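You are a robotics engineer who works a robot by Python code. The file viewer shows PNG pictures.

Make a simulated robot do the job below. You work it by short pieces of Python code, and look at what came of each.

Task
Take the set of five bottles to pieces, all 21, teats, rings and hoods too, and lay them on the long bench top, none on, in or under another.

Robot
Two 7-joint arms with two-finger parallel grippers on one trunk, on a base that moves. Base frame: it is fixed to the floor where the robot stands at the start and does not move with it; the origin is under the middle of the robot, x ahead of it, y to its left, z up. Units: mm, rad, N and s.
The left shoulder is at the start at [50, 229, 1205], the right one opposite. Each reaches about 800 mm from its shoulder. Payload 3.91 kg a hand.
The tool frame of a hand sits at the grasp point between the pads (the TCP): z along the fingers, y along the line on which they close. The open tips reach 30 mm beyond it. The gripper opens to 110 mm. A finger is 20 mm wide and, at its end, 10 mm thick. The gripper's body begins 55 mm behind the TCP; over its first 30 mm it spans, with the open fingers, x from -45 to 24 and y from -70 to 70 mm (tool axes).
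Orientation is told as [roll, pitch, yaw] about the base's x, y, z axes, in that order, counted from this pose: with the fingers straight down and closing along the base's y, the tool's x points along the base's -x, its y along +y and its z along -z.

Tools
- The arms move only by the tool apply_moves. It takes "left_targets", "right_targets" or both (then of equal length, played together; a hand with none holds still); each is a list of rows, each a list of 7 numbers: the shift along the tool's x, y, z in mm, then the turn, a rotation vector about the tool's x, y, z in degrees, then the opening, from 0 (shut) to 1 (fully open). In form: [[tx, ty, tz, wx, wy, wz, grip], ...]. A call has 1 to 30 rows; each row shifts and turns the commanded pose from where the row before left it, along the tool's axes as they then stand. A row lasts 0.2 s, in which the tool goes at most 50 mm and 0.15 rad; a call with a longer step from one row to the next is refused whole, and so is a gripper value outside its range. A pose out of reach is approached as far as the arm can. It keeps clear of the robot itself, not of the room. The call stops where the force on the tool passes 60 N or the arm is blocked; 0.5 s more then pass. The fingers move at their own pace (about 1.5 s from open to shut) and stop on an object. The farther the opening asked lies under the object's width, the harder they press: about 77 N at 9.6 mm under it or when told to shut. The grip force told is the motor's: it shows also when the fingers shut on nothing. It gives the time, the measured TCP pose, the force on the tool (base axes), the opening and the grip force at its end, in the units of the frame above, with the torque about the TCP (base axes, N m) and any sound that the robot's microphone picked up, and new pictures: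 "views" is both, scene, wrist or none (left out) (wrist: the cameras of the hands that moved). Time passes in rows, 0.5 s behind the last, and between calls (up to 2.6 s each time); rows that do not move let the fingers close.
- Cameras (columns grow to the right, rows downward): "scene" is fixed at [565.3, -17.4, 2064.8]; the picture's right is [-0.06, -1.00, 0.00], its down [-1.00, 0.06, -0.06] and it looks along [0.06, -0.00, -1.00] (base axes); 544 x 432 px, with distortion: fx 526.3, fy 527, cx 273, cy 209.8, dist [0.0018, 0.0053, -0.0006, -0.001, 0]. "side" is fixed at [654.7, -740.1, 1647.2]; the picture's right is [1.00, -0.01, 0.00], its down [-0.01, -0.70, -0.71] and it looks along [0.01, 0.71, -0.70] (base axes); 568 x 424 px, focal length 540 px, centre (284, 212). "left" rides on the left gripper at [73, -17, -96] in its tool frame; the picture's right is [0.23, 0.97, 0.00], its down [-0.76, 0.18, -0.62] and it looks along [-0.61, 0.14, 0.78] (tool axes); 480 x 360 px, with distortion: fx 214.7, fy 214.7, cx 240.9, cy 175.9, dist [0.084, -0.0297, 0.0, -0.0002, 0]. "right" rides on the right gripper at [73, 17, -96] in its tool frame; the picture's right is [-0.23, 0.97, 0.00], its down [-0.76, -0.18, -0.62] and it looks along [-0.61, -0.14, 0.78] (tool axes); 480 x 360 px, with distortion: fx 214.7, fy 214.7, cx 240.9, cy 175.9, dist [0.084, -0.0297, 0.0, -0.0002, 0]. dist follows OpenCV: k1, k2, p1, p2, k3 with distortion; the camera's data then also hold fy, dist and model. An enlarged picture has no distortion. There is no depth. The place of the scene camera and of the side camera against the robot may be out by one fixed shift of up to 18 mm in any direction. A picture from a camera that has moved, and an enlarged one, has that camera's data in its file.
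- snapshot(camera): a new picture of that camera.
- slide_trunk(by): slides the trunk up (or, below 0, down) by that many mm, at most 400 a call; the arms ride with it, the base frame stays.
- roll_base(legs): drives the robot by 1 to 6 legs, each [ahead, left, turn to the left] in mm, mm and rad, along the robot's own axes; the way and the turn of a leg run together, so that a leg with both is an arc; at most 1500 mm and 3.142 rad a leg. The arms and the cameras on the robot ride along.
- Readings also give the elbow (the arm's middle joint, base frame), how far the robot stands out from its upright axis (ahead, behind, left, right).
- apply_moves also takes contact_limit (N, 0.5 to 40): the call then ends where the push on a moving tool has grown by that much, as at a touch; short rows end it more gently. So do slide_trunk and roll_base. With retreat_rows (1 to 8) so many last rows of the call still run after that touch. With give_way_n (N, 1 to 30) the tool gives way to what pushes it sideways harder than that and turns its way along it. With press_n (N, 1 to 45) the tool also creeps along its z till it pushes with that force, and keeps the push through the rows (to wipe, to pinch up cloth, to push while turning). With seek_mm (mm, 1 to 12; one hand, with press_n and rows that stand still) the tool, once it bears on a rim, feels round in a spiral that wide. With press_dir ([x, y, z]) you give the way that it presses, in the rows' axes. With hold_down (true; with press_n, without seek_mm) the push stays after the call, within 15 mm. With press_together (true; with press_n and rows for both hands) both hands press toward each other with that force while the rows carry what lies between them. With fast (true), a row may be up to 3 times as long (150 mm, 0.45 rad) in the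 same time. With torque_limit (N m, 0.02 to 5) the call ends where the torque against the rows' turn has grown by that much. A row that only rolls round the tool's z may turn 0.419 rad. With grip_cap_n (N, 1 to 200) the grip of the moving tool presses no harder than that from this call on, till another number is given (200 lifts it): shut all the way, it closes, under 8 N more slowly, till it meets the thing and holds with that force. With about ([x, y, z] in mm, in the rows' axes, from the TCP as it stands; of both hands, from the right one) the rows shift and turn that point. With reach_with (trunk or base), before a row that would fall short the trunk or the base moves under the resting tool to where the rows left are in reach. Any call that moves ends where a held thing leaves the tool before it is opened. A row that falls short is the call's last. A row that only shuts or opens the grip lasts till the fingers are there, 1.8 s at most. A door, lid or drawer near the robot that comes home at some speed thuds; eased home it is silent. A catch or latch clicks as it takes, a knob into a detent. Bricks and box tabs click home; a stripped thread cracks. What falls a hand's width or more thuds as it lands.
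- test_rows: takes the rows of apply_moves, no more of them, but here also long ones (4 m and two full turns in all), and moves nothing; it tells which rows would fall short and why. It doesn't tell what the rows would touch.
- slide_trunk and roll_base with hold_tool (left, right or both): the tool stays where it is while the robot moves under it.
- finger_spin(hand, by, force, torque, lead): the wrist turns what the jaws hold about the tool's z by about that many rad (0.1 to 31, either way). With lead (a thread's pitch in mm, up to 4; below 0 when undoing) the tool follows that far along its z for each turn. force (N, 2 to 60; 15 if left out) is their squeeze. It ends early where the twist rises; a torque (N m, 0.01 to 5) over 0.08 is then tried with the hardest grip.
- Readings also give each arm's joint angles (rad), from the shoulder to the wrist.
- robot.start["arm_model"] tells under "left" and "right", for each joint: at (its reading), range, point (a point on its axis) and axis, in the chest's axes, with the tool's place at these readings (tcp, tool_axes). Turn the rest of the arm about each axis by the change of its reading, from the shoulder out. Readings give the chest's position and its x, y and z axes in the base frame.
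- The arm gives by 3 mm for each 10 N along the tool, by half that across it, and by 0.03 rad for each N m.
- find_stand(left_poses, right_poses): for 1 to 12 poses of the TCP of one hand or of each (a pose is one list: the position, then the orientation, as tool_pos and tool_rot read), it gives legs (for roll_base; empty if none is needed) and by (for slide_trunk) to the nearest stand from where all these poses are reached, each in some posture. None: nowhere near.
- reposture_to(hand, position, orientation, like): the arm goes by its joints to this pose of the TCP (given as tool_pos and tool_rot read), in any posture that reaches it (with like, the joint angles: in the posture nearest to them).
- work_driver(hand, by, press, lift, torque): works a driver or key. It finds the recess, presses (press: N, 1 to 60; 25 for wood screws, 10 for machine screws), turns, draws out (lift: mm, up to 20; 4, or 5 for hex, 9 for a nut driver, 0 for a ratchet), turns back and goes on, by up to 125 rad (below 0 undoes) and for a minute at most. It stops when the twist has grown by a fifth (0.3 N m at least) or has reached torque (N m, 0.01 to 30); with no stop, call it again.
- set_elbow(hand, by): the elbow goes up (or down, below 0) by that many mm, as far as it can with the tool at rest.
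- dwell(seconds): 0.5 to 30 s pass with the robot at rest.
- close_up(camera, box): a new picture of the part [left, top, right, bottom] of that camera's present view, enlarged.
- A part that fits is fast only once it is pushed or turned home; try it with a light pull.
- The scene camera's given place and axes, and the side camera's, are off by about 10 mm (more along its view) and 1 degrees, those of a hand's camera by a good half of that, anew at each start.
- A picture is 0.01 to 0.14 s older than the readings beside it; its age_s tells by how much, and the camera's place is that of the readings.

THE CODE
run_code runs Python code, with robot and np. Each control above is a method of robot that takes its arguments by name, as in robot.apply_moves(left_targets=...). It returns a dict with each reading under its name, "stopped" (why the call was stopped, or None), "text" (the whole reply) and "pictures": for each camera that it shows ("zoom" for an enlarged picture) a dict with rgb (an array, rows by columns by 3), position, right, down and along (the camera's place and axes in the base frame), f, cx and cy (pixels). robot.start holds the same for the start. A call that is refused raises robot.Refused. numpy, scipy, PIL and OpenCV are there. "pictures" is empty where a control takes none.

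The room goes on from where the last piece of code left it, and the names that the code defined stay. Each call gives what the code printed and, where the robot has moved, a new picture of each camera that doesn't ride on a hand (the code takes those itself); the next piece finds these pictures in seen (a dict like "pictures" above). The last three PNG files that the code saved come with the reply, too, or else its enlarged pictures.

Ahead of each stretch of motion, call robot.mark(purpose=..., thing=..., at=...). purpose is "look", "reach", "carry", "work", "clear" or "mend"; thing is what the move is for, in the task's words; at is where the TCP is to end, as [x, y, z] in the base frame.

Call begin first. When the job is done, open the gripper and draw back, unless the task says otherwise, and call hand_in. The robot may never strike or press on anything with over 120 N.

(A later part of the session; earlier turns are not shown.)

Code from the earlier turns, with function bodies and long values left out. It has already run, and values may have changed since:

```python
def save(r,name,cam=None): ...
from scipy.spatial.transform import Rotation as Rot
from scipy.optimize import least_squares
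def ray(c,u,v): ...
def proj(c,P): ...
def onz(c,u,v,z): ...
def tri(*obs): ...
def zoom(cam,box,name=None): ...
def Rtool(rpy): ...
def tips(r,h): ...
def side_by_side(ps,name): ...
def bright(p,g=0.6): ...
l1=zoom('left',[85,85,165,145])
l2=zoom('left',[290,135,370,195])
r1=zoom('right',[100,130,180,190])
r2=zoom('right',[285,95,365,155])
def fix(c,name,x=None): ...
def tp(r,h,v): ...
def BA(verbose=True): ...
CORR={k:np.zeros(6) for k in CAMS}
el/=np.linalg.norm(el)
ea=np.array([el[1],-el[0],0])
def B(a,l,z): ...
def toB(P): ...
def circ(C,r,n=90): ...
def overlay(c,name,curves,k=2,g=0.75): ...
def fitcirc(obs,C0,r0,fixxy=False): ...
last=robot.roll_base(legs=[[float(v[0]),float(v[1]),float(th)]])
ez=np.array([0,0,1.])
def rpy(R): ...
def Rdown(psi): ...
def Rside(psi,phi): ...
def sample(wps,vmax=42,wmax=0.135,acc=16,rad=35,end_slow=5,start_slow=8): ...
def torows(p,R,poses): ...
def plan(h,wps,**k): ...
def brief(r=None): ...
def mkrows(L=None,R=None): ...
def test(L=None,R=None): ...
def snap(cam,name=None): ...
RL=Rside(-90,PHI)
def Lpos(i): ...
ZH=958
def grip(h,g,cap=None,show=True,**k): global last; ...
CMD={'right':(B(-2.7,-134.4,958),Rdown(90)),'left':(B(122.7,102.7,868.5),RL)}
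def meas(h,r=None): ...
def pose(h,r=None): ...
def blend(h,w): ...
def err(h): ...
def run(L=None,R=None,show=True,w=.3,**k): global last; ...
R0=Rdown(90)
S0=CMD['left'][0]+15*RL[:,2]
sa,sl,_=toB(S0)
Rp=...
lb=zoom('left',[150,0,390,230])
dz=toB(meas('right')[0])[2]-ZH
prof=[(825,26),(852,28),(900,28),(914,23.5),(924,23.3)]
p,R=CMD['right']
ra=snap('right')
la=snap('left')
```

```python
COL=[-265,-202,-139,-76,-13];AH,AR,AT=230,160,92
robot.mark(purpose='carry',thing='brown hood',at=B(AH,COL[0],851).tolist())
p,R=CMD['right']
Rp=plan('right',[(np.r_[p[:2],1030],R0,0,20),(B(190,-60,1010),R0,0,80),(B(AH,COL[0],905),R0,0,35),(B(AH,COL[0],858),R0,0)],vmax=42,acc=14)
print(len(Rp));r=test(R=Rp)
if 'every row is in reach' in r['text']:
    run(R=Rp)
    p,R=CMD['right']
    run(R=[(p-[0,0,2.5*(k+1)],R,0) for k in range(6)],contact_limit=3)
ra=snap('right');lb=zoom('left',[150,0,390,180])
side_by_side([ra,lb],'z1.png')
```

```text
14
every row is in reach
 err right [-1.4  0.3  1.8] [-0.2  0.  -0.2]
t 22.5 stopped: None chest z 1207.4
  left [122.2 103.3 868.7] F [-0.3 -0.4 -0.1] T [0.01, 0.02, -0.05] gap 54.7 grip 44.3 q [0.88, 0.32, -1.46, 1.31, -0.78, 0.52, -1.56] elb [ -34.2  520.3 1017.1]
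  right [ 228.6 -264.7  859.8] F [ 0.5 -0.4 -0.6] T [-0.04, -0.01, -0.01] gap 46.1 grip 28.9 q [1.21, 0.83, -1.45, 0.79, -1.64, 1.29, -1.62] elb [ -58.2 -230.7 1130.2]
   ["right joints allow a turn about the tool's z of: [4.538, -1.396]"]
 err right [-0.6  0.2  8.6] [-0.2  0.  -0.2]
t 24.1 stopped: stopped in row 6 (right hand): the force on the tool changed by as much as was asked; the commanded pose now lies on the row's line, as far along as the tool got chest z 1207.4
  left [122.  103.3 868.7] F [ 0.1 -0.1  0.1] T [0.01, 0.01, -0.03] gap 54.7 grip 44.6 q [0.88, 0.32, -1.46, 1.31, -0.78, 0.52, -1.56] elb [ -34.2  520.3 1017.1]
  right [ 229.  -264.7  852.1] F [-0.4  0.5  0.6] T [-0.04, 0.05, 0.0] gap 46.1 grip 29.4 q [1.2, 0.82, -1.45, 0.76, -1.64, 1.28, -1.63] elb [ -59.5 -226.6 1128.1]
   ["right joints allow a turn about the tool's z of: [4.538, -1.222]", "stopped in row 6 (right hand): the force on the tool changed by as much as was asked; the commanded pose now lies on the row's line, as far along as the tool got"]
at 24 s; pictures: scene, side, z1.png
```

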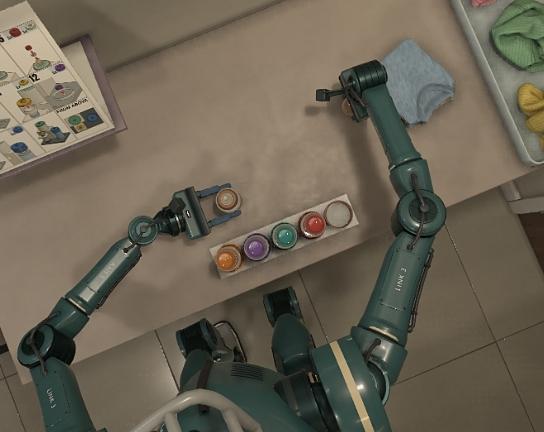

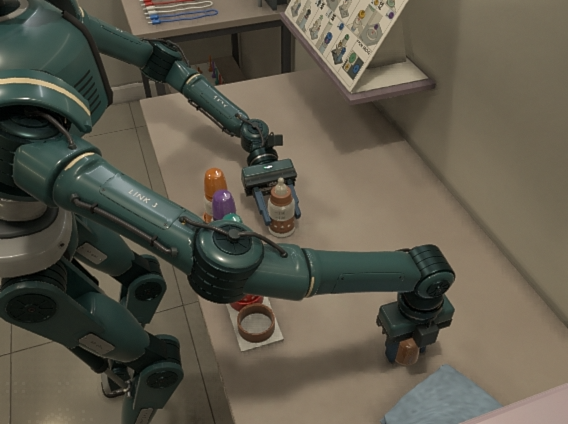

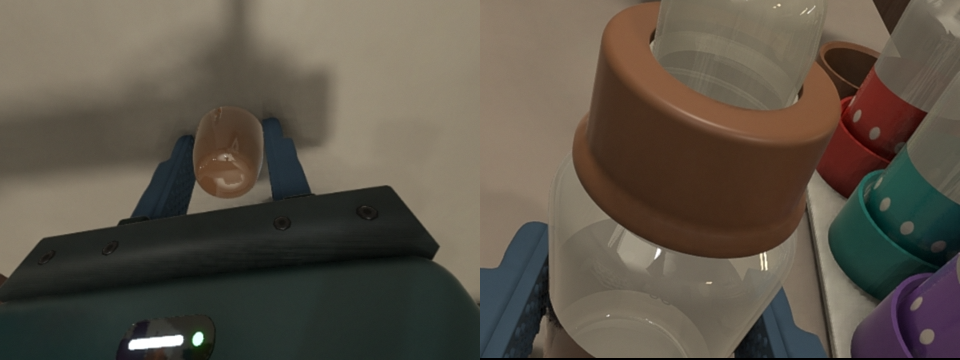

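```python
sb=zoom('side',[245,168,320,243]);cb=zoom('scene',[195,170,260,228])
x1,e=fitcirc([('left',lb,np.array([(93,140),(104,185),(135,222),(180,247),(230,258),(275,253),(305,235),(325,208)]))],B(sa,sl,908),23.5);print(toB(x1[:3]),x1[3],e)
prof=[(908,23.5),(913,22),(928,21.5),(930,14),(945,12),(960,5)]
overlay(lb,'left',[circ(B(sa,sl,z),r) for z,r in prof]).save('z1.png')
overlay(sb,'side',[circ(B(sa,sl,z),r) for z,r in prof]).save('z2.png')
overlay(cb,'scene',[circ(B(sa,sl,z),r) for z,r in prof]).save('z3.png')
```

```text
[123.   89.1 907.6] 22.985401888150953 [0.3 2.2 1.1 1.9 1.4 0.7 3.5 2.5]
at 24 s; pictures: z1.png, z2.png, z3.png
```

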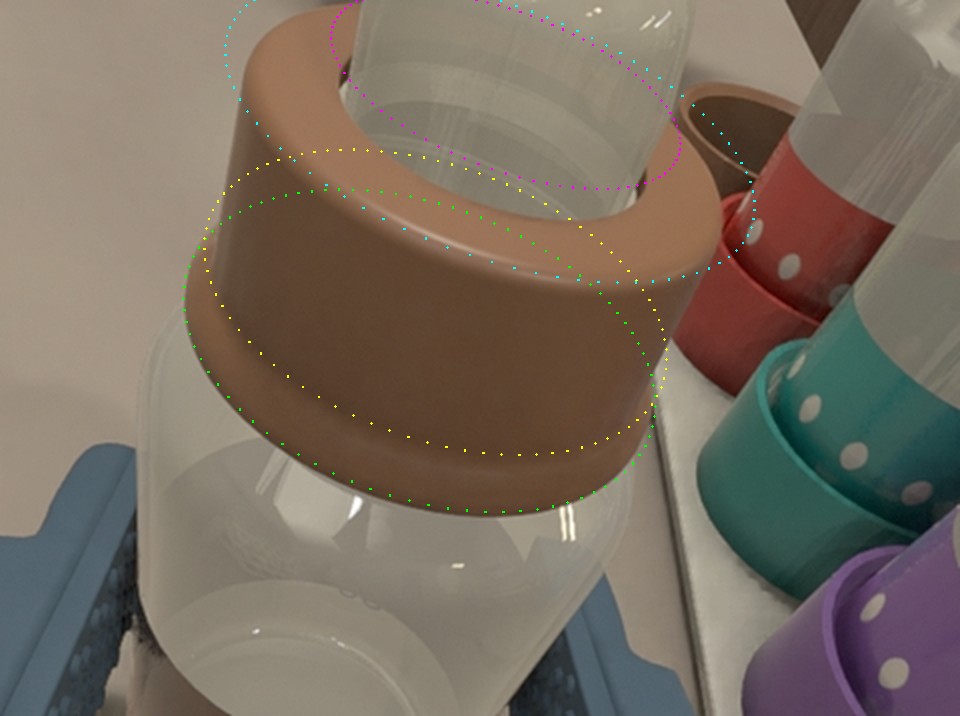

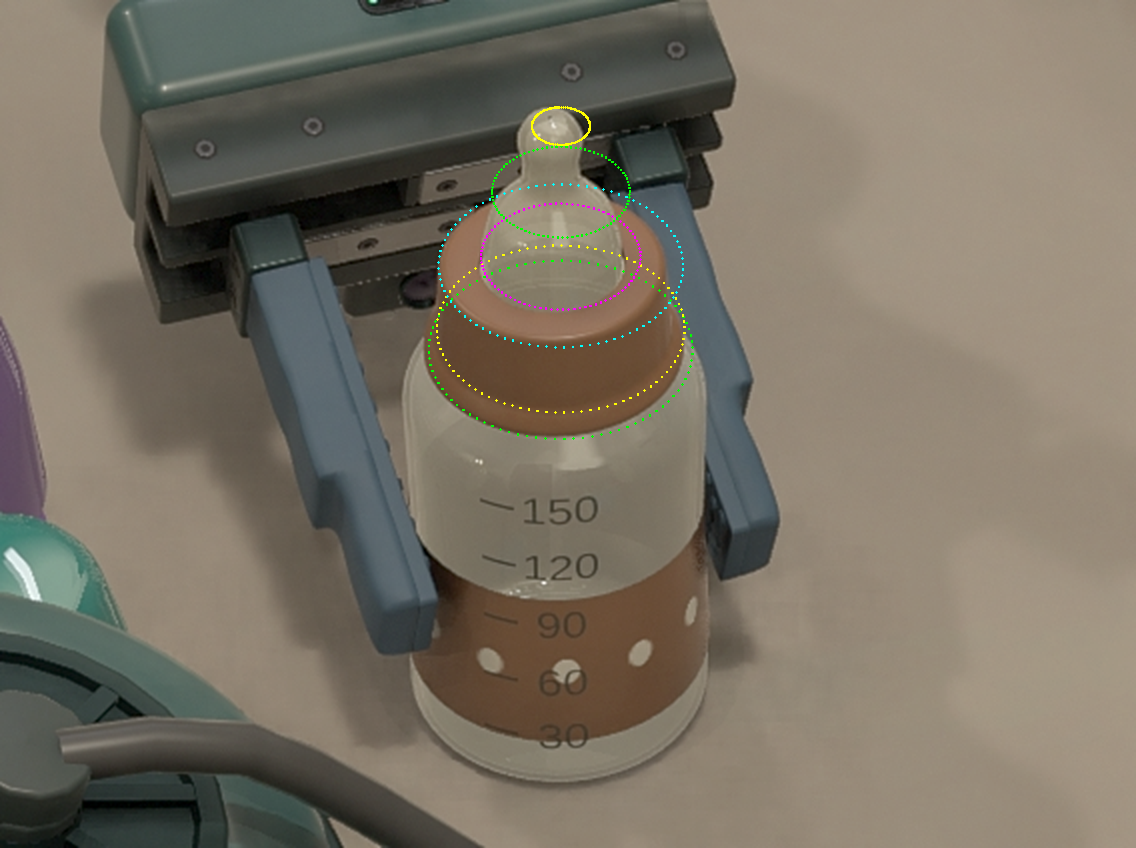

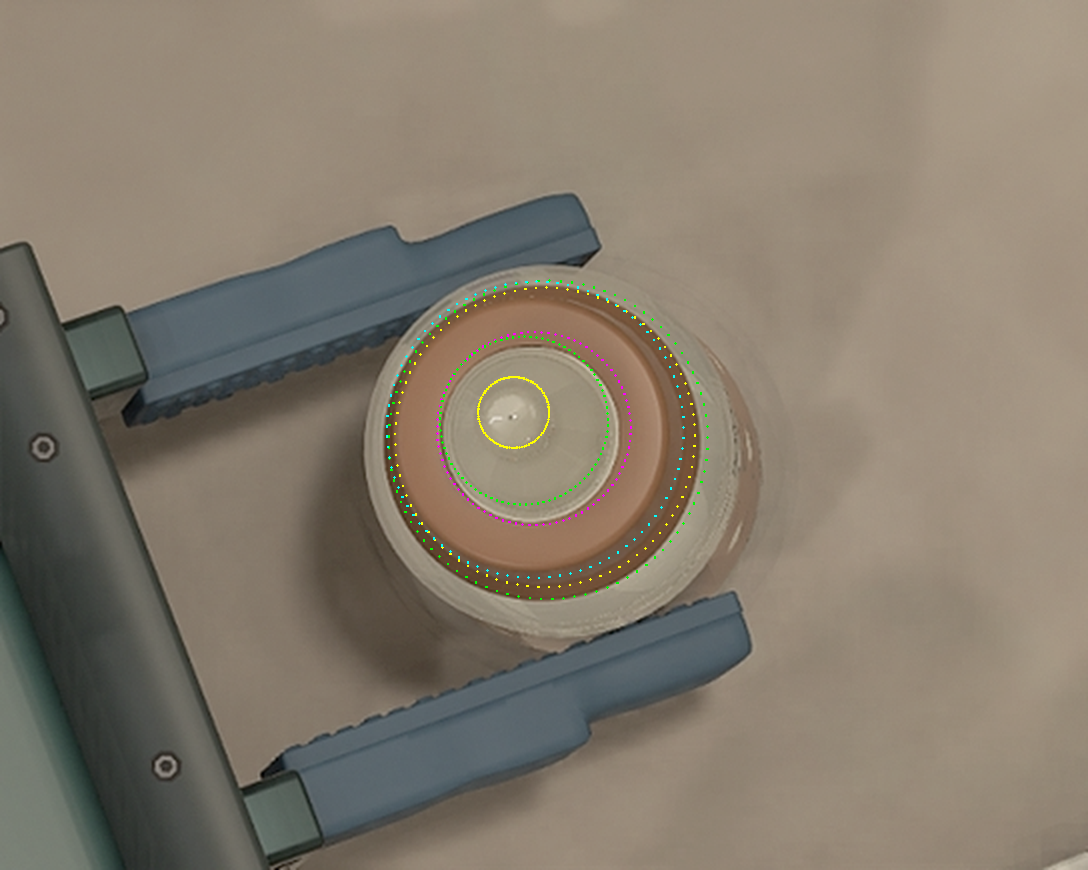

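```python
def plan2(h,g,wps,**k):
    "open to g in place, then go on along wps"
    p,R=CMD[h];return [(p,R,g)]+sample([(p,R,g)]+list(wps),**k)
SA,SL=122.4,89.2;ZR=944
robot.mark(purpose='reach',thing='brown ring',at=B(SA,SL,ZR).tolist())
p,R=CMD['right']
Rp=plan2('right',.53,[(p+[0,0,65],R0,.53,20),(B(185,-90,1010),Rdown(20),.53,80),(B(SA,SL,1015),Rdown(-45),.52,15),(B(SA,SL,990),Rdown(-45),.52)],vmax=42,wmax=.145)
print(len(Rp));r=test(R=Rp)
if 'every row is in reach' in r['text']: run(R=Rp)
rb=zoom('right',[140,40,330,200]);la=snap('left')
prof=[(908,23),(928,20),(942,12),(958,5.5)]
overlay(rb,'right',[circ(B(SA,SL,z),r) for z,r in prof]).save('z1.png')
```

```text
22
every row is in reach
 err right [ 2.   0.5 -2.3] [-0.2 -0.1  0.5]
t 29.4 stopped: None chest z 1207.8
  left [122.1 103.3 868.7] F [-0.1 -0.3  0.3] T [0.01, 0.01, 0.0] gap 54.7 grip 44.2 q [0.88, 0.32, -1.46, 1.31, -0.78, 0.52, -1.56] elb [ -34.2  520.3 1017.1]
  right [124.4  89.7 987.7] F [ 0.1 -0.1  0.6] T [0.01, -0.01, 0.02] gap 57.3 grip 0.1 q [1.38, 0.61, -1.42, 1.8, -1.71, 1.65, 1.97] elb [  -9.9 -176.6 1158.7]
   ["right joints allow a turn about the tool's z of: [1.047, -4.887]"]
at 29 s; pictures: scene, side, z1.png
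```

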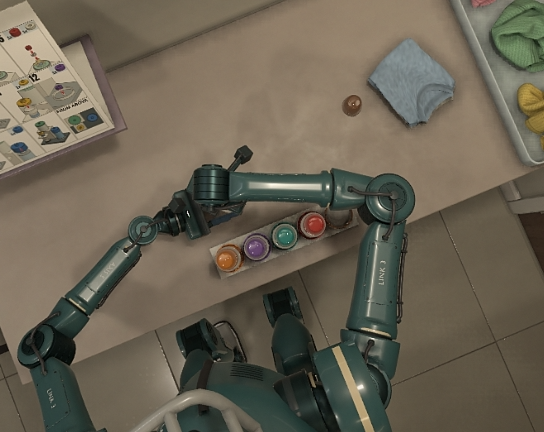

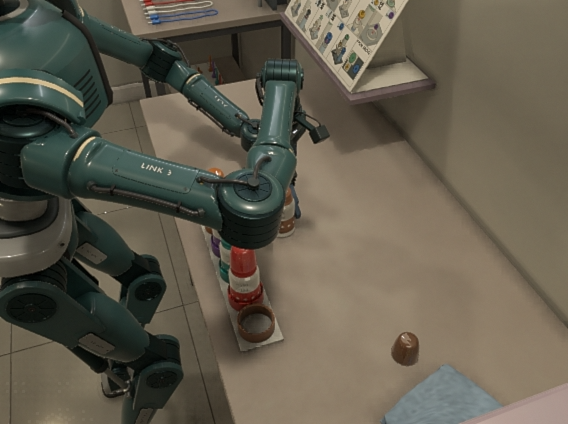

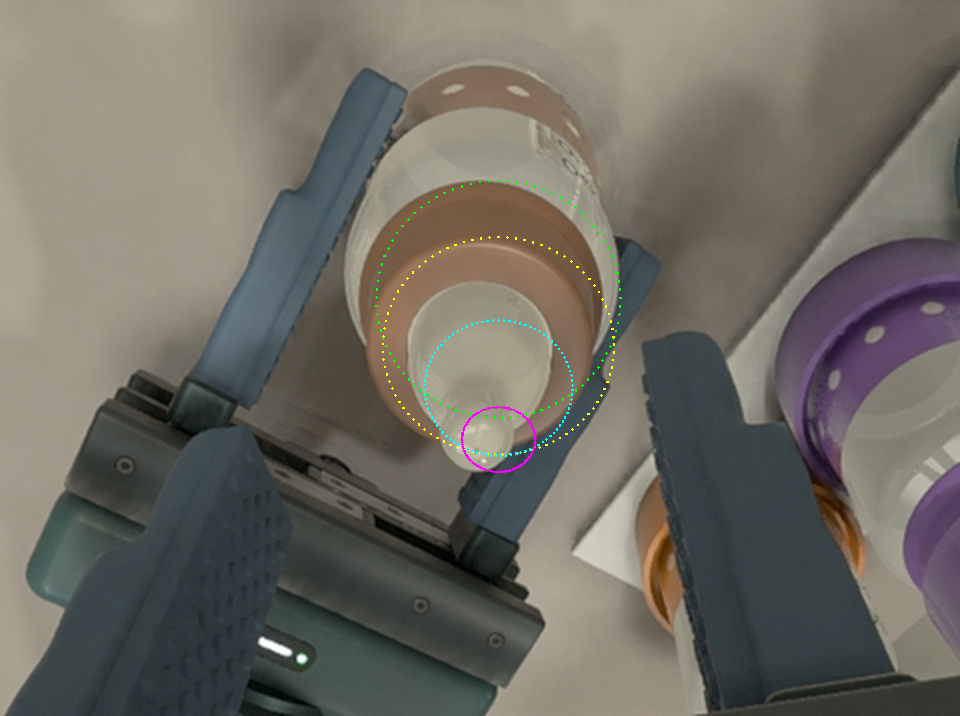

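```python
T=tips(last,'right')
print(proj(fix(rb,'right'),T[[0,2,4,6]])*2)
print('left tips in right cam',proj(fix(rb,'right'),tips(last,'left')[[0,2,4,6]])*2)
x1,e=fitcirc([('right',rb,np.array([(360,300),(375,245),(420,200),(485,182),(545,198),(585,240),(603,300)])/2)],B(sa,sl,908),23);print(toB(x1[:3]),x1[3],e)
print(rb['position'],meas('right'),err('right'),last['right_tool_rot'])
p,R=meas('right');print(R.T@(rb['position']-p))
```

```text
[[325.6 524.2]
 [280.3 414.7]
 [683.8 454.4]
 [668.  332.3]]
left tips in right cam [[420.8  97.5]
 [429.7  90.5]
 [621.7 232.1]
 [646.6 236.8]]
[124.6  91.  907.7] 22.899201757673083 [0.6 0.2 0.7 0.2 0.8 0.4 0.2]
[ 720.9   16.  1084.8] (array([663.3,  62.3, 987.7]), array([[ 0.9, -0.5, -0. ],
       [-0.5, -0.9, -0. ],
       [-0. ,  0. , -1. ]])) (array([ 1.4,  0.4, -1.6]), array([-0.2, -0. ,  0.3])) [0.004, -0.001, 2.664]
[ 72.3  15.  -97.1]
at 29 s; pictures: none, as the robot has not moved
```

```python
NOM={'left':dict(position=np.array([73,-17,-96.]),right=np.array([.227,.974,0]),down=np.array([-.761,.178,-.624]),along=np.array([-.607,.142,.782])),
     'right':dict(position=np.array([73,17,-96.]),right=np.array([-.227,.974,0]),down=np.array([-.761,-.178,-.624]),along=np.array([-.607,-.142,.782]))}
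def toolcam(h,c,P=None):
    p,R=P if P is not None else (np.zeros(3),np.eye(3))
    q=dict(c);q['position']=p+R@NOM[h]['position']
    for k in('right','down','along'):q[k]=R@NOM[h][k]
    return q
TO={'right':[(r1,(284,79),[10,-55,30],5),(r1,(359,211),[-10,-55,30],5),(r2,(173,79),[10,55,30],5),(r2,(180,253),[-10,55,30],5),
             (rb,(321,171),[10,28.6,30],2),(rb,(122,212),[10,-28.6,30],2),(rb,(146,260),[-10,-28.6,30],2)],
    'left':[(l1,(313,117),[10,-55,30],5),(l1,(324,298),[-10,-55,30],5),(l2,(212,62),[10,55,30],5),(l2,(133,206),[-10,55,30],5)]}
for h in TO:
    x0=CORR[h].copy()
    def res(x):
        o=list((x[3:]-x0[3:])/.25)+list(x[:3]/10)
        for c,uv,P,s in TO[h]:o+=list((proj(fix(toolcam(h,c),h,x),np.array(P,float))[0]-uv)/s)
        return np.array(o)
    s=least_squares(res,x0);print(h,np.round(x0,2).tolist(),np.round(s.x,2).tolist(),res(s.x)[6:])
    CORR[h+'T']=s.x
x1,e=fitcirc([('rightT',toolcam('right',rb,CMD['right']),np.array([(360,300),(375,245),(420,200),(485,182),(545,198),(585,240),(603,300)])/2)],B(sa,sl,908),23);print(toB(x1[:3]),x1[3],e)
x1,e=fitcirc([('leftT',toolcam('left',lb,CMD['left']),np.array([(93,140),(104,185),(135,222),(180,247),(230,258),(275,253),(305,235),(325,208)]))],B(sa,sl,908),23);print(toB(x1[:3]),x1[3],e)
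print(toB(CMD['right'][0]))
```

```text
right [4.17, 2.75, -2.23, -0.56, 0.13, -0.3] [7.29, 2.7, -1.23, -0.62, 0.15, -0.49] [-0.9 -0.7 -0.2  0.4  0.3 -0.1 -0.6 -0.9 -1.  -0.4  1.3 -0.7  1.2  2.7]
left [3.66, -0.35, 11.57, -0.77, 0.15, -0.01] [3.61, -0.38, 12.47, -0.78, 0.15, -0.07] [ 0.1 -0.8  0.2  1.1  0.2 -0.5 -0.5  0.3]
[120.9  86.9 911.7] 22.38309815639196 [0.6 0.3 0.8 0.2 0.9 0.3 0.3]
[122.8  88.8 907.8] 22.707478966383203 [0.3 2.3 0.9 1.8 1.4 0.6 3.3 2.4]
[123.   89.4 989.3]
at 29 s; pictures: none, as the robot has not moved
```

```python
R1=Rdown(-45)
run(R=plan('right',[(B(121.2,88.3,965),R1,.5),(B(121.2,88.3,ZR),R1,.5)],vmax=16),w=0)
grip('right',0,40)
def spin(deg,dz,step=22,g=0,ease=True):
    "rows that turn the right hand anticlockwise (seen from above) about the vertical while rising dz"
    p,R=CMD['right'];n=int(np.ceil(abs(deg)/step));w=np.ones(n)
    if ease and n>2: w=np.r_[.5,np.ones(n-1),.5]
    t=np.cumsum(w)/w.sum()
    return [(p+[0,0,dz*k],Rot.from_rotvec([0,0,np.radians(deg*k)]).as_matrix()@R,g) for k in t]
robot.mark(purpose='work',thing='brown ring',at=CMD['right'][0].tolist())
run(R=spin(45,1.5,step=12),torque_limit=1.5,w=0)
side_by_side([snap('right'),zoom('left',[150,0,390,180])],'z1.png')
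```

```text
err right [ 1.5 -0.5 -0.6] [-0.4 -0.1 -0.1]
t 31.2 stopped: None chest z 1207.8
  left [122.1 103.3 868.7] F [ 0.8  0.2 -0.2] T [0.01, 0.0, 0.07] gap 54.7 grip 44.0 q [0.88, 0.32, -1.46, 1.31, -0.78, 0.52, -1.56] elb [ -34.2  520.3 1017.1]
  right [122.7  87.8 943.4] F [1.  0.1 0.1] T [-0.01, 0.01, 0.02] gap 55.1 grip 0.2 q [1.3, 0.61, -1.46, 1.79, -1.79, 1.57, 1.94] elb [ -14.3 -178.1 1139.5]
   ["right joints allow a turn about the tool's z of: [1.047, -4.887]"]
t 32.1 stopped: None chest z 1207.8
  left [122.2 103.4 868.7] F [0.2 0.8 0. ] T [0.01, 0.03, -0.03] gap 54.7 grip 44.5 q [0.88, 0.32, -1.46, 1.31, -0.78, 0.52, -1.56] elb [ -34.2  520.3 1017.1]
  right [122.6  87.7 943.2] F [ 0.7 -0.1  0.6] T [0.04, 0.01, 0.01] gap 42.2 grip 33.8 q [1.3, 0.61, -1.46, 1.79, -1.79, 1.58, 1.94] elb [ -14.3 -178.1 1139.5]
   ['left_mean force: [0.47, 0.14, 0.14]', 'right_mean force: [-0.01, 0.15, -0.27]', "right joints allow a turn about the tool's z of: [1.047, -4.887]"]
 err right [1.6 0.4 0.2] [-0.1 -0.2  0.7]
t 34.6 stopped: None chest z 1207.8
  left [123.3 104.5 868.9] F [ 1.3  1.5 -0.2] T [-0.05, 0.02, 0.37] gap 52.9 grip 43.6 q [0.87, 0.33, -1.45, 1.32, -0.78, 0.51, -1.56] elb [ -32.4  522.6 1015.1]
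  right [122.8  88.7 945.7] F [-0.6 -1.6  2.2] T [-0.01, -0.03, -0.42] gap 41.3 grip 35.3 q [1.33, 0.62, -1.5, 1.79, -1.77, 1.55, 1.18] elb [ -11.6 -178.5 1146.7]
   ["right joints allow a turn about the tool's z of: [1.92, -4.189]"]
at 35 s; pictures: scene, side, z1.png
```

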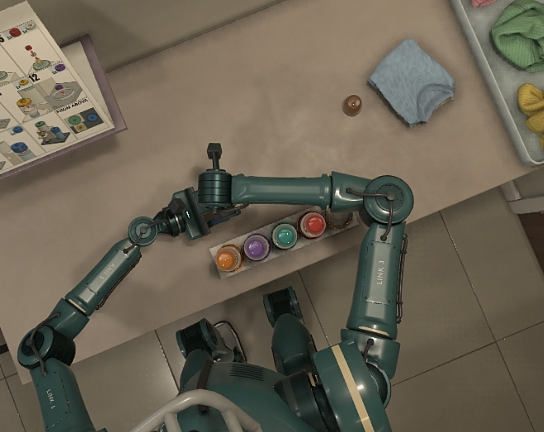

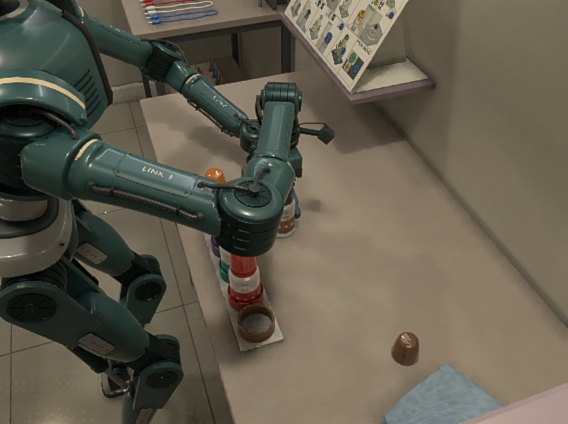

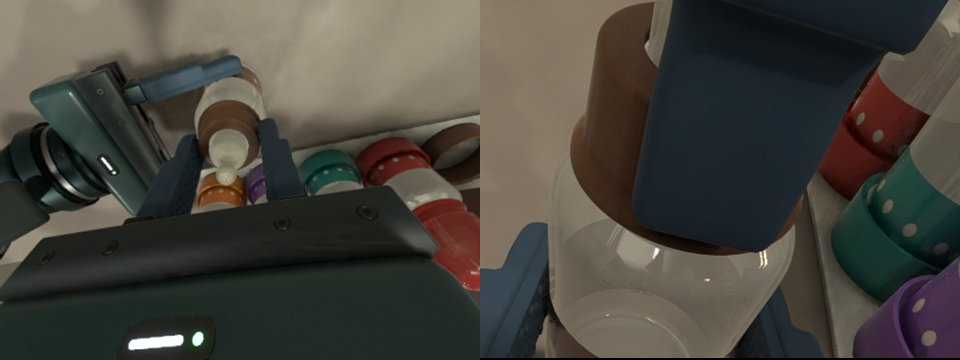

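```python
a=zoom('side',[245,168,320,243]);b=zoom('left',[150,80,330,230])
side_by_side([sb,a],'z1.png');side_by_side([bright(b),bright(zoom('right',[170,50,300,190]))],'z2.png')
side_by_side([bright(la),bright(snap('left'))],'z3.png')
```

```text
at 35 s; pictures: z1.png, z2.png, z3.png
```

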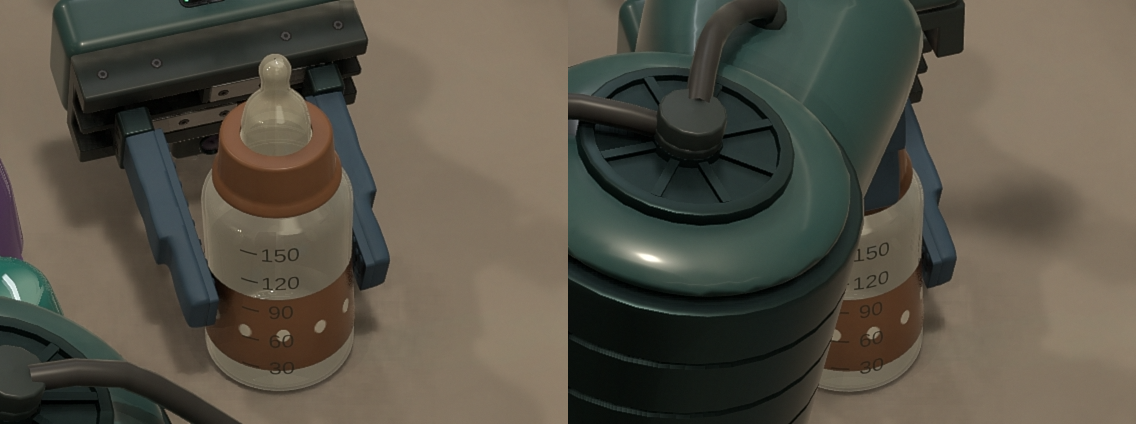

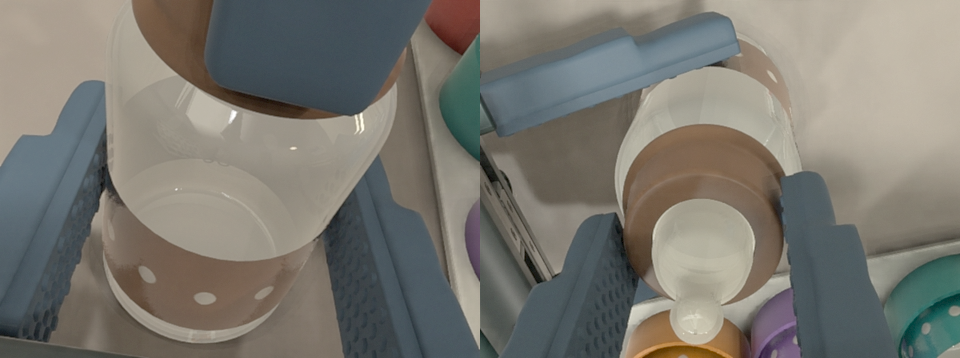

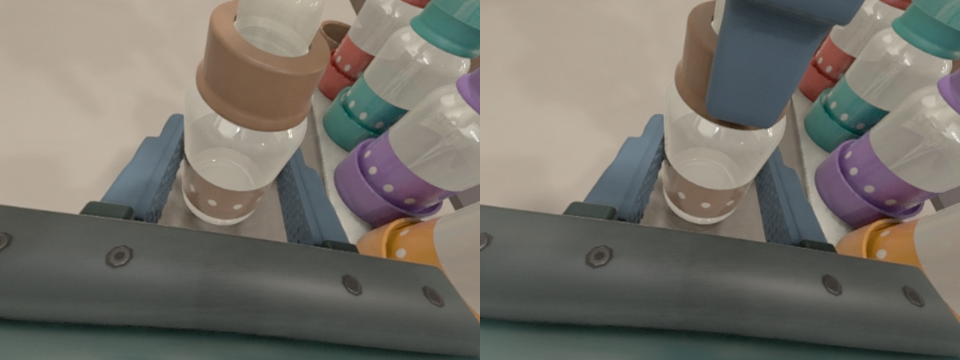

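```python
grip('left',0,75,show=False)
run(R=spin(90,1.0,step=16),torque_limit=1.2,w=0,grip_cap_n=55)
a=zoom('side',[245,168,320,243]);b=zoom('left',[150,0,390,180])
side_by_side([a,b],'z1.png');snap('right','z2.png');
```

```text
err right [ 1.7 -0.7  1.1] [ 0.3 -0.3  0.1]
t 37.3 stopped: None chest z 1207.7
  left [123.  104.9 869. ] F [ 1.7  1.7 -0.1] T [-0.12, 0.08, 0.06] gap 52.7 grip 74.9 q [0.87, 0.32, -1.45, 1.31, -0.78, 0.52, -1.57] elb [ -36.   522.7 1014.4]
  right [122.9  87.6 947.6] F [-1.9 -2.9  3. ] T [-0.06, -0.11, -0.08] gap 41.3 grip 44.9 q [1.4, 0.62, -1.58, 1.79, -1.73, 1.5, -0.39] elb [  -7.8 -181.6 1164.5]
   ["right joints allow a turn about the tool's z of: [3.491, -2.618]"]
at 37 s; pictures: scene, side, z1.png, z2.png
```

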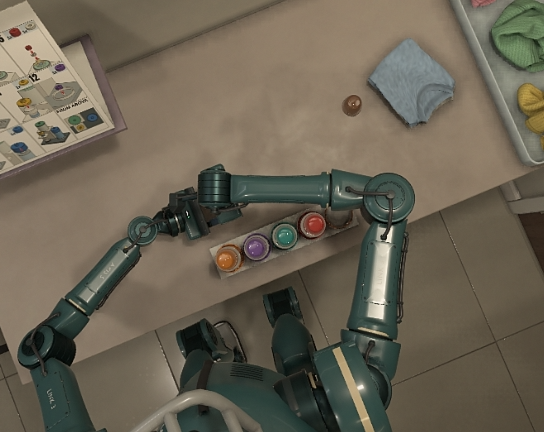

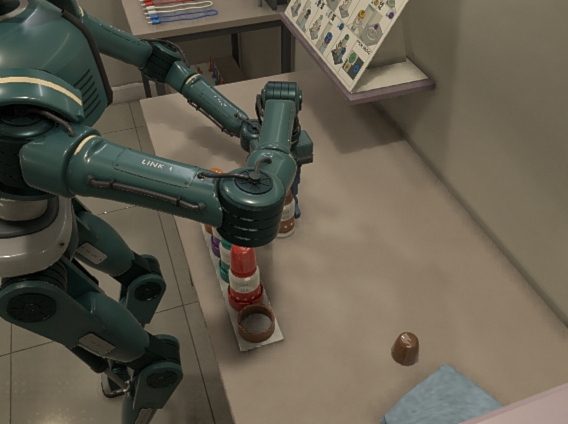

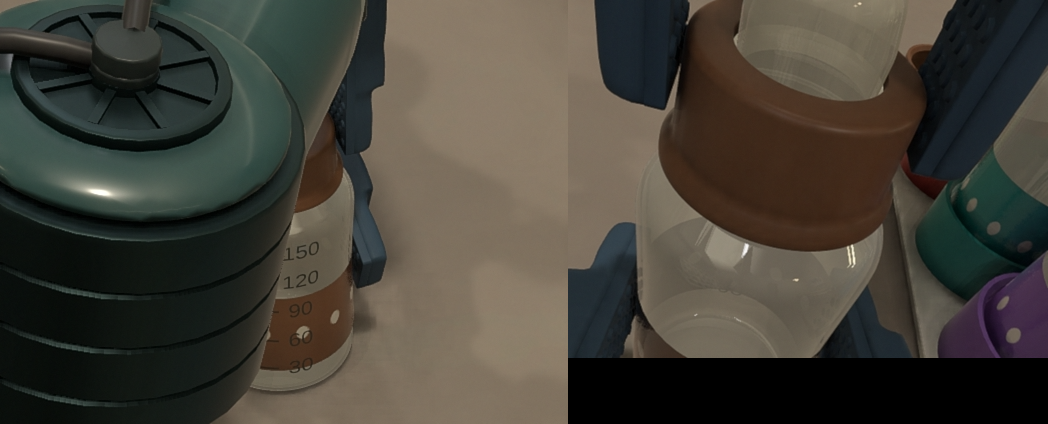

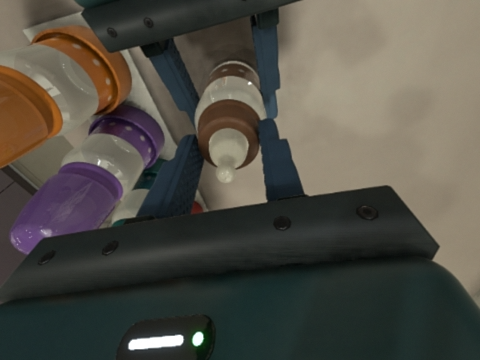

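```python
def ringfit(pic,h='left',C0=None):
    pass
cf=fix(toolcam('left',b,CMD['left']),'leftT')
pts=np.array([(91,145),(100,180),(130,215),(180,242),(230,251),(275,246),(305,230),(323,203)])
x1,e=fitcirc([('leftT',toolcam('left',b,CMD['left']),pts)],B(sa,sl,909),23);print(toB(x1[:3]),x1[3],e)
def edge_overlay(pic,name,P,prof,fn):
    overlay(pic,name,[circ(P+[0,0,z],r) for z,r in prof]).save(fn)
edge_overlay(toolcam('left',b,CMD['left']),'leftT',B(122.8,88.8,0),[(907.8,22.7),(910.8,22.7),(928.5,20),(897,27.5)],'z1.png')
edge_overlay(toolcam('left',lb,CMD['left']),'leftT',B(122.8,88.8,0),[(907.8,22.7),(910.8,22.7),(928.5,20),(897,27.5)],'z2.png')
T=np.array([[x,y,30] for x in(-10,10) for y in(-20.6,20.6)]);p,R=CMD['right'];print(proj(cf,p+T@R.T))
```

```text
[123.5  89.5 909.1] 22.224865915315462 [0.9 0.2 1.6 1.7 0.3 1.7 1.9 2.4]
[[335.8 124.2]
 [127.1  67.2]
 [349.7 189.5]
 [109.3 129.3]]
at 37 s; pictures: z1.png, z2.png
```

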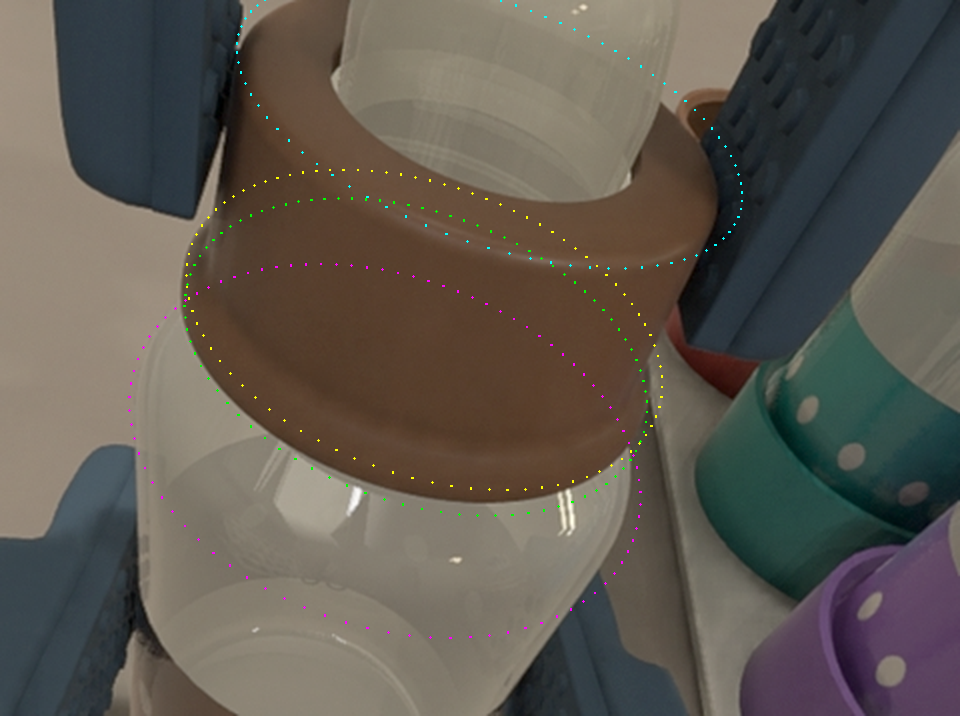

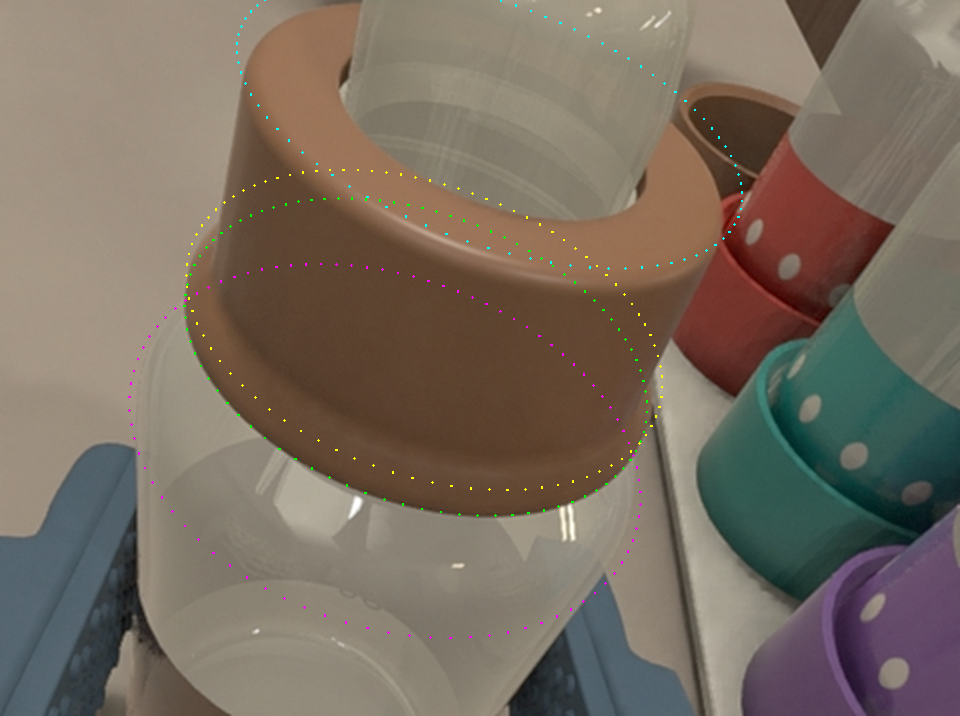

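```python
p,R=CMD['right'];CMD['right']=(p,R)
run(R=spin(140,1.5,step=22),torque_limit=1.0,w=0)
p,R=CMD['right']
run(R=[(p+[0,0,1.5*(k+1)],R,0) for k in range(4)],contact_limit=5,w=0)
b=zoom('left',[150,0,390,180])
edge_overlay(toolcam('left',b,CMD['left']),'leftT',B(122.8,88.8,0),[(907.8,22.7),(910.8,22.7),(913.8,22.7),(916.8,22.7)],'z1.png');snap('right','z2.png');
```

```text
err right [2.7 1.3 1.4] [ 0.1 -0.  -0. ]
t 39.3 stopped: None chest z 1207.4
  left [122.9 102.9 869.2] F [-0.5  0.9  1.1] T [0.03, 0.01, 0.07] gap 52.7 grip 75.1 q [0.87, 0.32, -1.45, 1.32, -0.78, 0.52, -1.56] elb [ -36.8  521.5 1017.2]
  right [123.9  89.6 949.4] F [-0.2 -0.9  2.1] T [-0.03, -0.02, -0.04] gap 41.3 grip 44.4 q [1.48, 0.62, -1.67, 1.8, -1.68, 1.44, -2.83] elb [  -6.4 -176.6 1178.3]
   ["right joints allow a turn about the tool's z of: [5.934, -0.175]"]
 err right [ 2.3  0.3 -2.7] [0.1 0.  0.1]
t 40.8 stopped: stopped in row 4 (right hand): the force on the tool changed by as much as was asked; the commanded pose now lies on the row's line, as far along as the tool got chest z 1207.4
  left [123.3 102.1 871.7] F [-0.4  0.4  0.8] T [0.01, 0.03, 0.05] gap 52.7 grip 75.5 q [0.88, 0.33, -1.46, 1.32, -0.78, 0.51, -1.55] elb [ -34.7  524.1 1018.5]
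  right [123.5  88.6 951.3] F [-0.4  0.1 -0.3] T [0.0, 0.0, 0.0] gap 41.3 grip 44.7 q [1.48, 0.62, -1.67, 1.8, -1.67, 1.44, -2.83] elb [  -7.5 -178.5 1179.6]
   ["right joints allow a turn about the tool's z of: [5.934, -0.175]", "stopped in row 4 (right hand): the force on the tool changed by as much as was asked; the commanded pose now lies on the row's line, as far along as the tool got"]
at 41 s; pictures: scene, side, z1.png, z2.png
```

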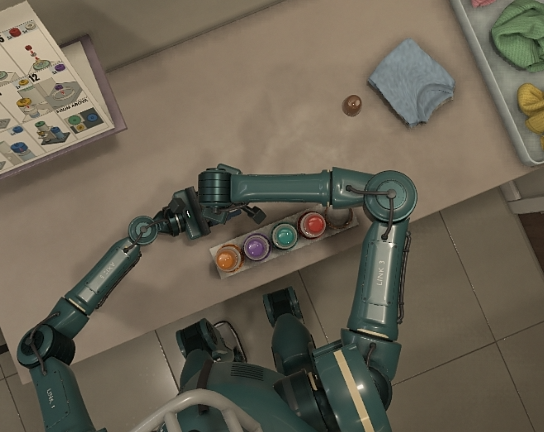

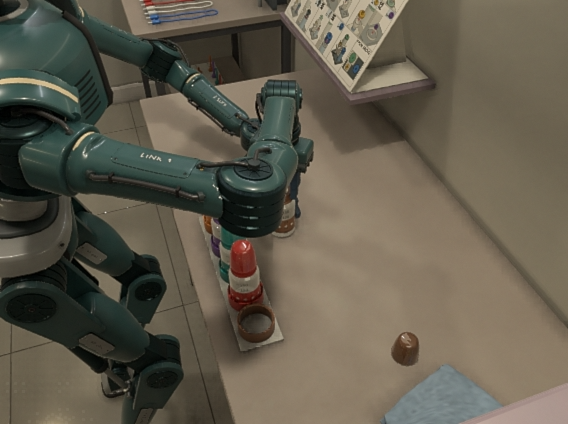

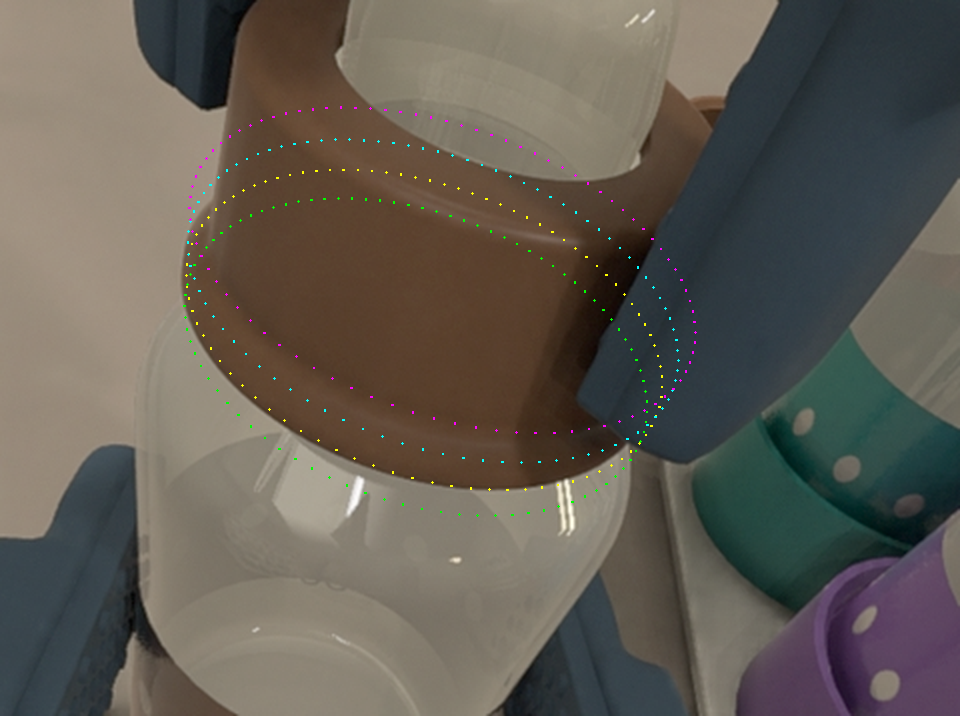

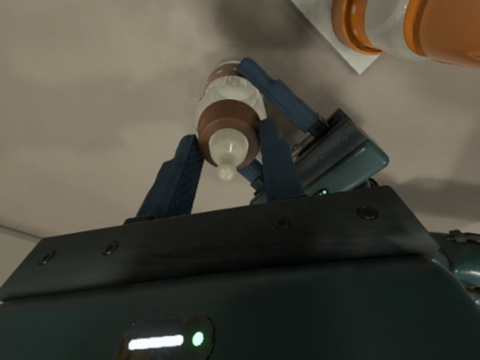

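```python
pl,Rl=meas('left');print(err('left'))
CMD['left']=(pl,RL)
p,R=CMD['right'];psi_now=np.degrees(np.arctan2(R[:,0]@el,R[:,0]@ea))%360;print(psi_now)
def turnto(psi0,psi1,P1,g,step=22,p0=None):
    p=CMD['right'][0] if p0 is None else p0
    n=int(np.ceil(abs(psi1-psi0)/step));w=np.r_[.5,np.ones(n-1),.5];t=np.cumsum(w)/w.sum()
    return [(p+(P1-p)*k,Rdown(psi0+(psi1-psi0)*k),g) for k in t]
grip('right',.48,show=False)
Rp=turnto(psi_now,-95,B(122.6,88.4,945),.48)
n=len(Rp);Lp=[(pl-[0,0,3.0*min(1,(k+1)/4)],RL,0) for k in range(n)]
run(Lp,Rp,w=0)
grip('right',0,45)
b=zoom('left',[150,0,390,180],'z1.png')
```

```text
(array([ 0.6, -0.6,  3.2]), array([-0.3,  0.4, -0.1]))
229.91333038049868
 err left [-0.9  0.5 -0.9] [-0.3  0.2 -0. ]
 err right [-1.3  1.1  0.5] [-0.3  0.2  0.3]
t 45.2 stopped: None chest z 1206.2
  left [122.4 102.6 867.8] F [-0.  -0.7  2.8] T [-0.01, -0.03, 0.0] gap 52.7 grip 75.3 q [0.88, 0.32, -1.45, 1.32, -0.78, 0.52, -1.56] elb [ -35.8  522.8 1012.8]
  right [121.3  89.5 945.5] F [-0.  -0.7 -0.8] T [0.02, -0.07, 0.0] gap 52.3 grip 0.1 q [1.26, 0.61, -1.41, 1.79, -1.81, 1.61, 2.82] elb [ -14.5 -176.2 1128.3]
   ["left joints allow a turn about the tool's z of: [1.571, -5.76]", "right joints allow a turn about the tool's z of: [0.175, -5.76]"]
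t 46.3 stopped: None chest z 1206.1
  left [122.1 102.6 867.8] F [-0.8 -0.1  3.1] T [0.02, -0.04, 0.0] gap 52.7 grip 75.1 q [0.87, 0.32, -1.45, 1.32, -0.78, 0.51, -1.56] elb [ -35.8  522.8 1012.8]
  right [121.6  89.5 945.4] F [ 0.6 -0.4  0. ] T [0.02, -0.01, -0.01] gap 43.1 grip 42.1 q [1.26, 0.61, -1.41, 1.79, -1.81, 1.61, 2.81] elb [ -14.5 -176.2 1128.3]
   ['left_mean force: [-0.43, 0.04, 3.16]', 'right_mean force: [0.68, 0.06, -0.24]', "right joints allow a turn about the tool's z of: [0.175, -5.76]"]
at 46 s; pictures: scene, side, z1.png
```

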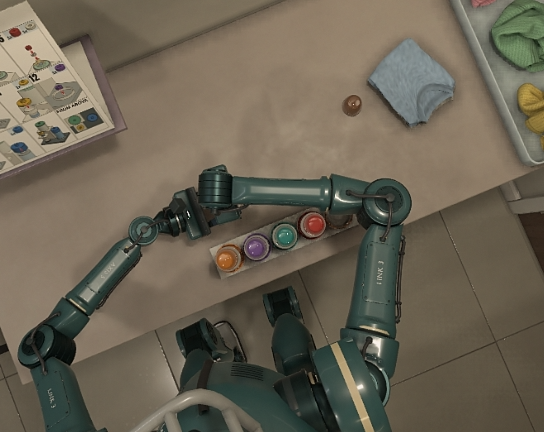

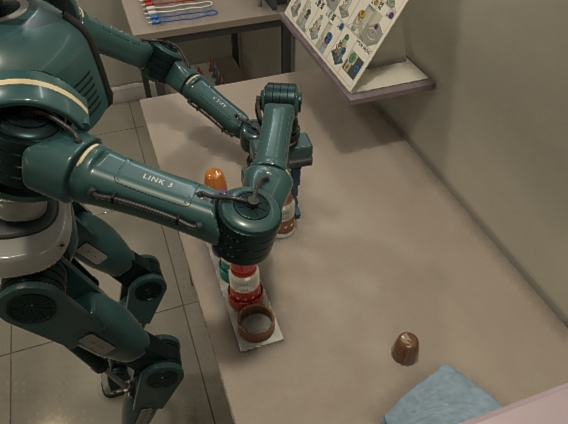

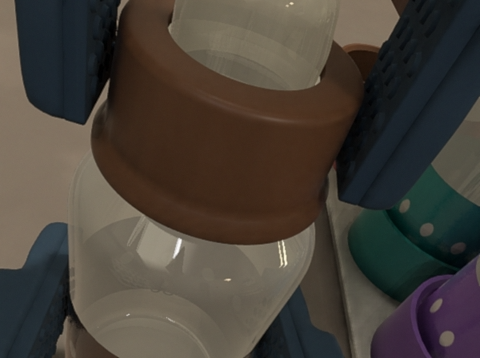

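```python
def mf(h):
    k=h+'_mean force';return np.array([np.dot(last.get(k,last[h+'_force']),e) for e in(ea,el,ez)])
for i,(deg,dz) in enumerate([(120,1.33+1.6),(100,1.11),(100,1.11)]):
    rows=spin(deg,dz);rows+=[rows[-1]]*2
    run(R=rows,torque_limit=1.0,w=0)
    b=zoom('left',[150,0,390,180])
    edge_overlay(toolcam('left',b,(B(122.7,102.7,868.5),RL)),'leftT',B(122.8,88.8,0),[(907.8,22.7),(910.8,22.7),(913.8,22.7),(916.8,22.7)],'z%d.png'%(i+1))
    if last['stopped'] or 'heard' in last['text'] or (i>0 and mf('right')[2]>-0.8): break
```

```text
err right [ 0.2 -1.2 -1. ] [-0.2 -0.3  0.1]
t 48.5 stopped: None chest z 1208.2
  left [123.4 103.2 868.2] F [1.2 1.4 4. ] T [0.08, 0.22, 0.05] gap 52.7 grip 75.4 q [0.87, 0.32, -1.45, 1.31, -0.78, 0.52, -1.56] elb [ -35.6  522.  1018.6]
  right [122.8  87.2 946.9] F [-0.6 -1.2 -4. ] T [-0.23, -0.25, -0.04] gap 43.1 grip 42.4 q [1.35, 0.62, -1.53, 1.79, -1.76, 1.53, 0.74] elb [  -9.7 -179.2 1152.7]
   ['left_mean force: [0.19, 2.12, 3.78]', 'right_mean force: [0.29, -2.34, -2.6]', "right joints allow a turn about the tool's z of: [2.269, -3.665]"]
 err right [ 0.3 -1.6 -2.4] [ 0.3  0.1 -0.1]
t 50.2 stopped: None chest z 1208.2
  left [122.4 103.4 868.8] F [-1.5  2.6  3.2] T [-0.22, -0.07, 0.04] gap 52.7 grip 75.2 q [0.86, 0.32, -1.44, 1.31, -0.78, 0.52, -1.58] elb [ -36.3  523.2 1014.4]
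  right [122.9  86.8 946.6] F [ 1.  -2.1 -2.9] T [0.03, -0.13, -0.02] gap 43.1 grip 42.5 q [1.41, 0.62, -1.59, 1.79, -1.73, 1.49, -1.01] elb [  -9.1 -183.  1166.6]
   ['left_mean force: [-2.72, 1.9, 3.53]', 'right_mean force: [2.67, -1.73, -3.14]', "right joints allow a turn about the tool's z of: [4.014, -1.92]"]
 err right [-0.1  0.1 -0.9] [-0.1  0.3  0. ]
t 51.9 stopped: None chest z 1208.0
  left [122.4 102.6 868.2] F [-1.4  0.7  3.6] T [0.05, -0.04, 0.01] gap 52.7 grip 75.3 q [0.87, 0.32, -1.45, 1.31, -0.78, 0.52, -1.57] elb [ -35.7  520.4 1014.7]
  right [122.5  88.5 949.3] F [ 1.3 -0.6  0.3] T [0.01, -0.05, -0.01] gap 43.1 grip 42.2 q [1.46, 0.62, -1.65, 1.79, -1.69, 1.45, -2.74] elb [  -6.9 -179.5 1177.6]
   ['left_mean force: [-1.49, 0.84, 3.69]', 'right_mean force: [1.49, -0.19, -0.31]', "right joints allow a turn about the tool's z of: [5.76, -0.175]"]
at 52 s; pictures: scene, side, z1.png, z2.png, z3.png
```

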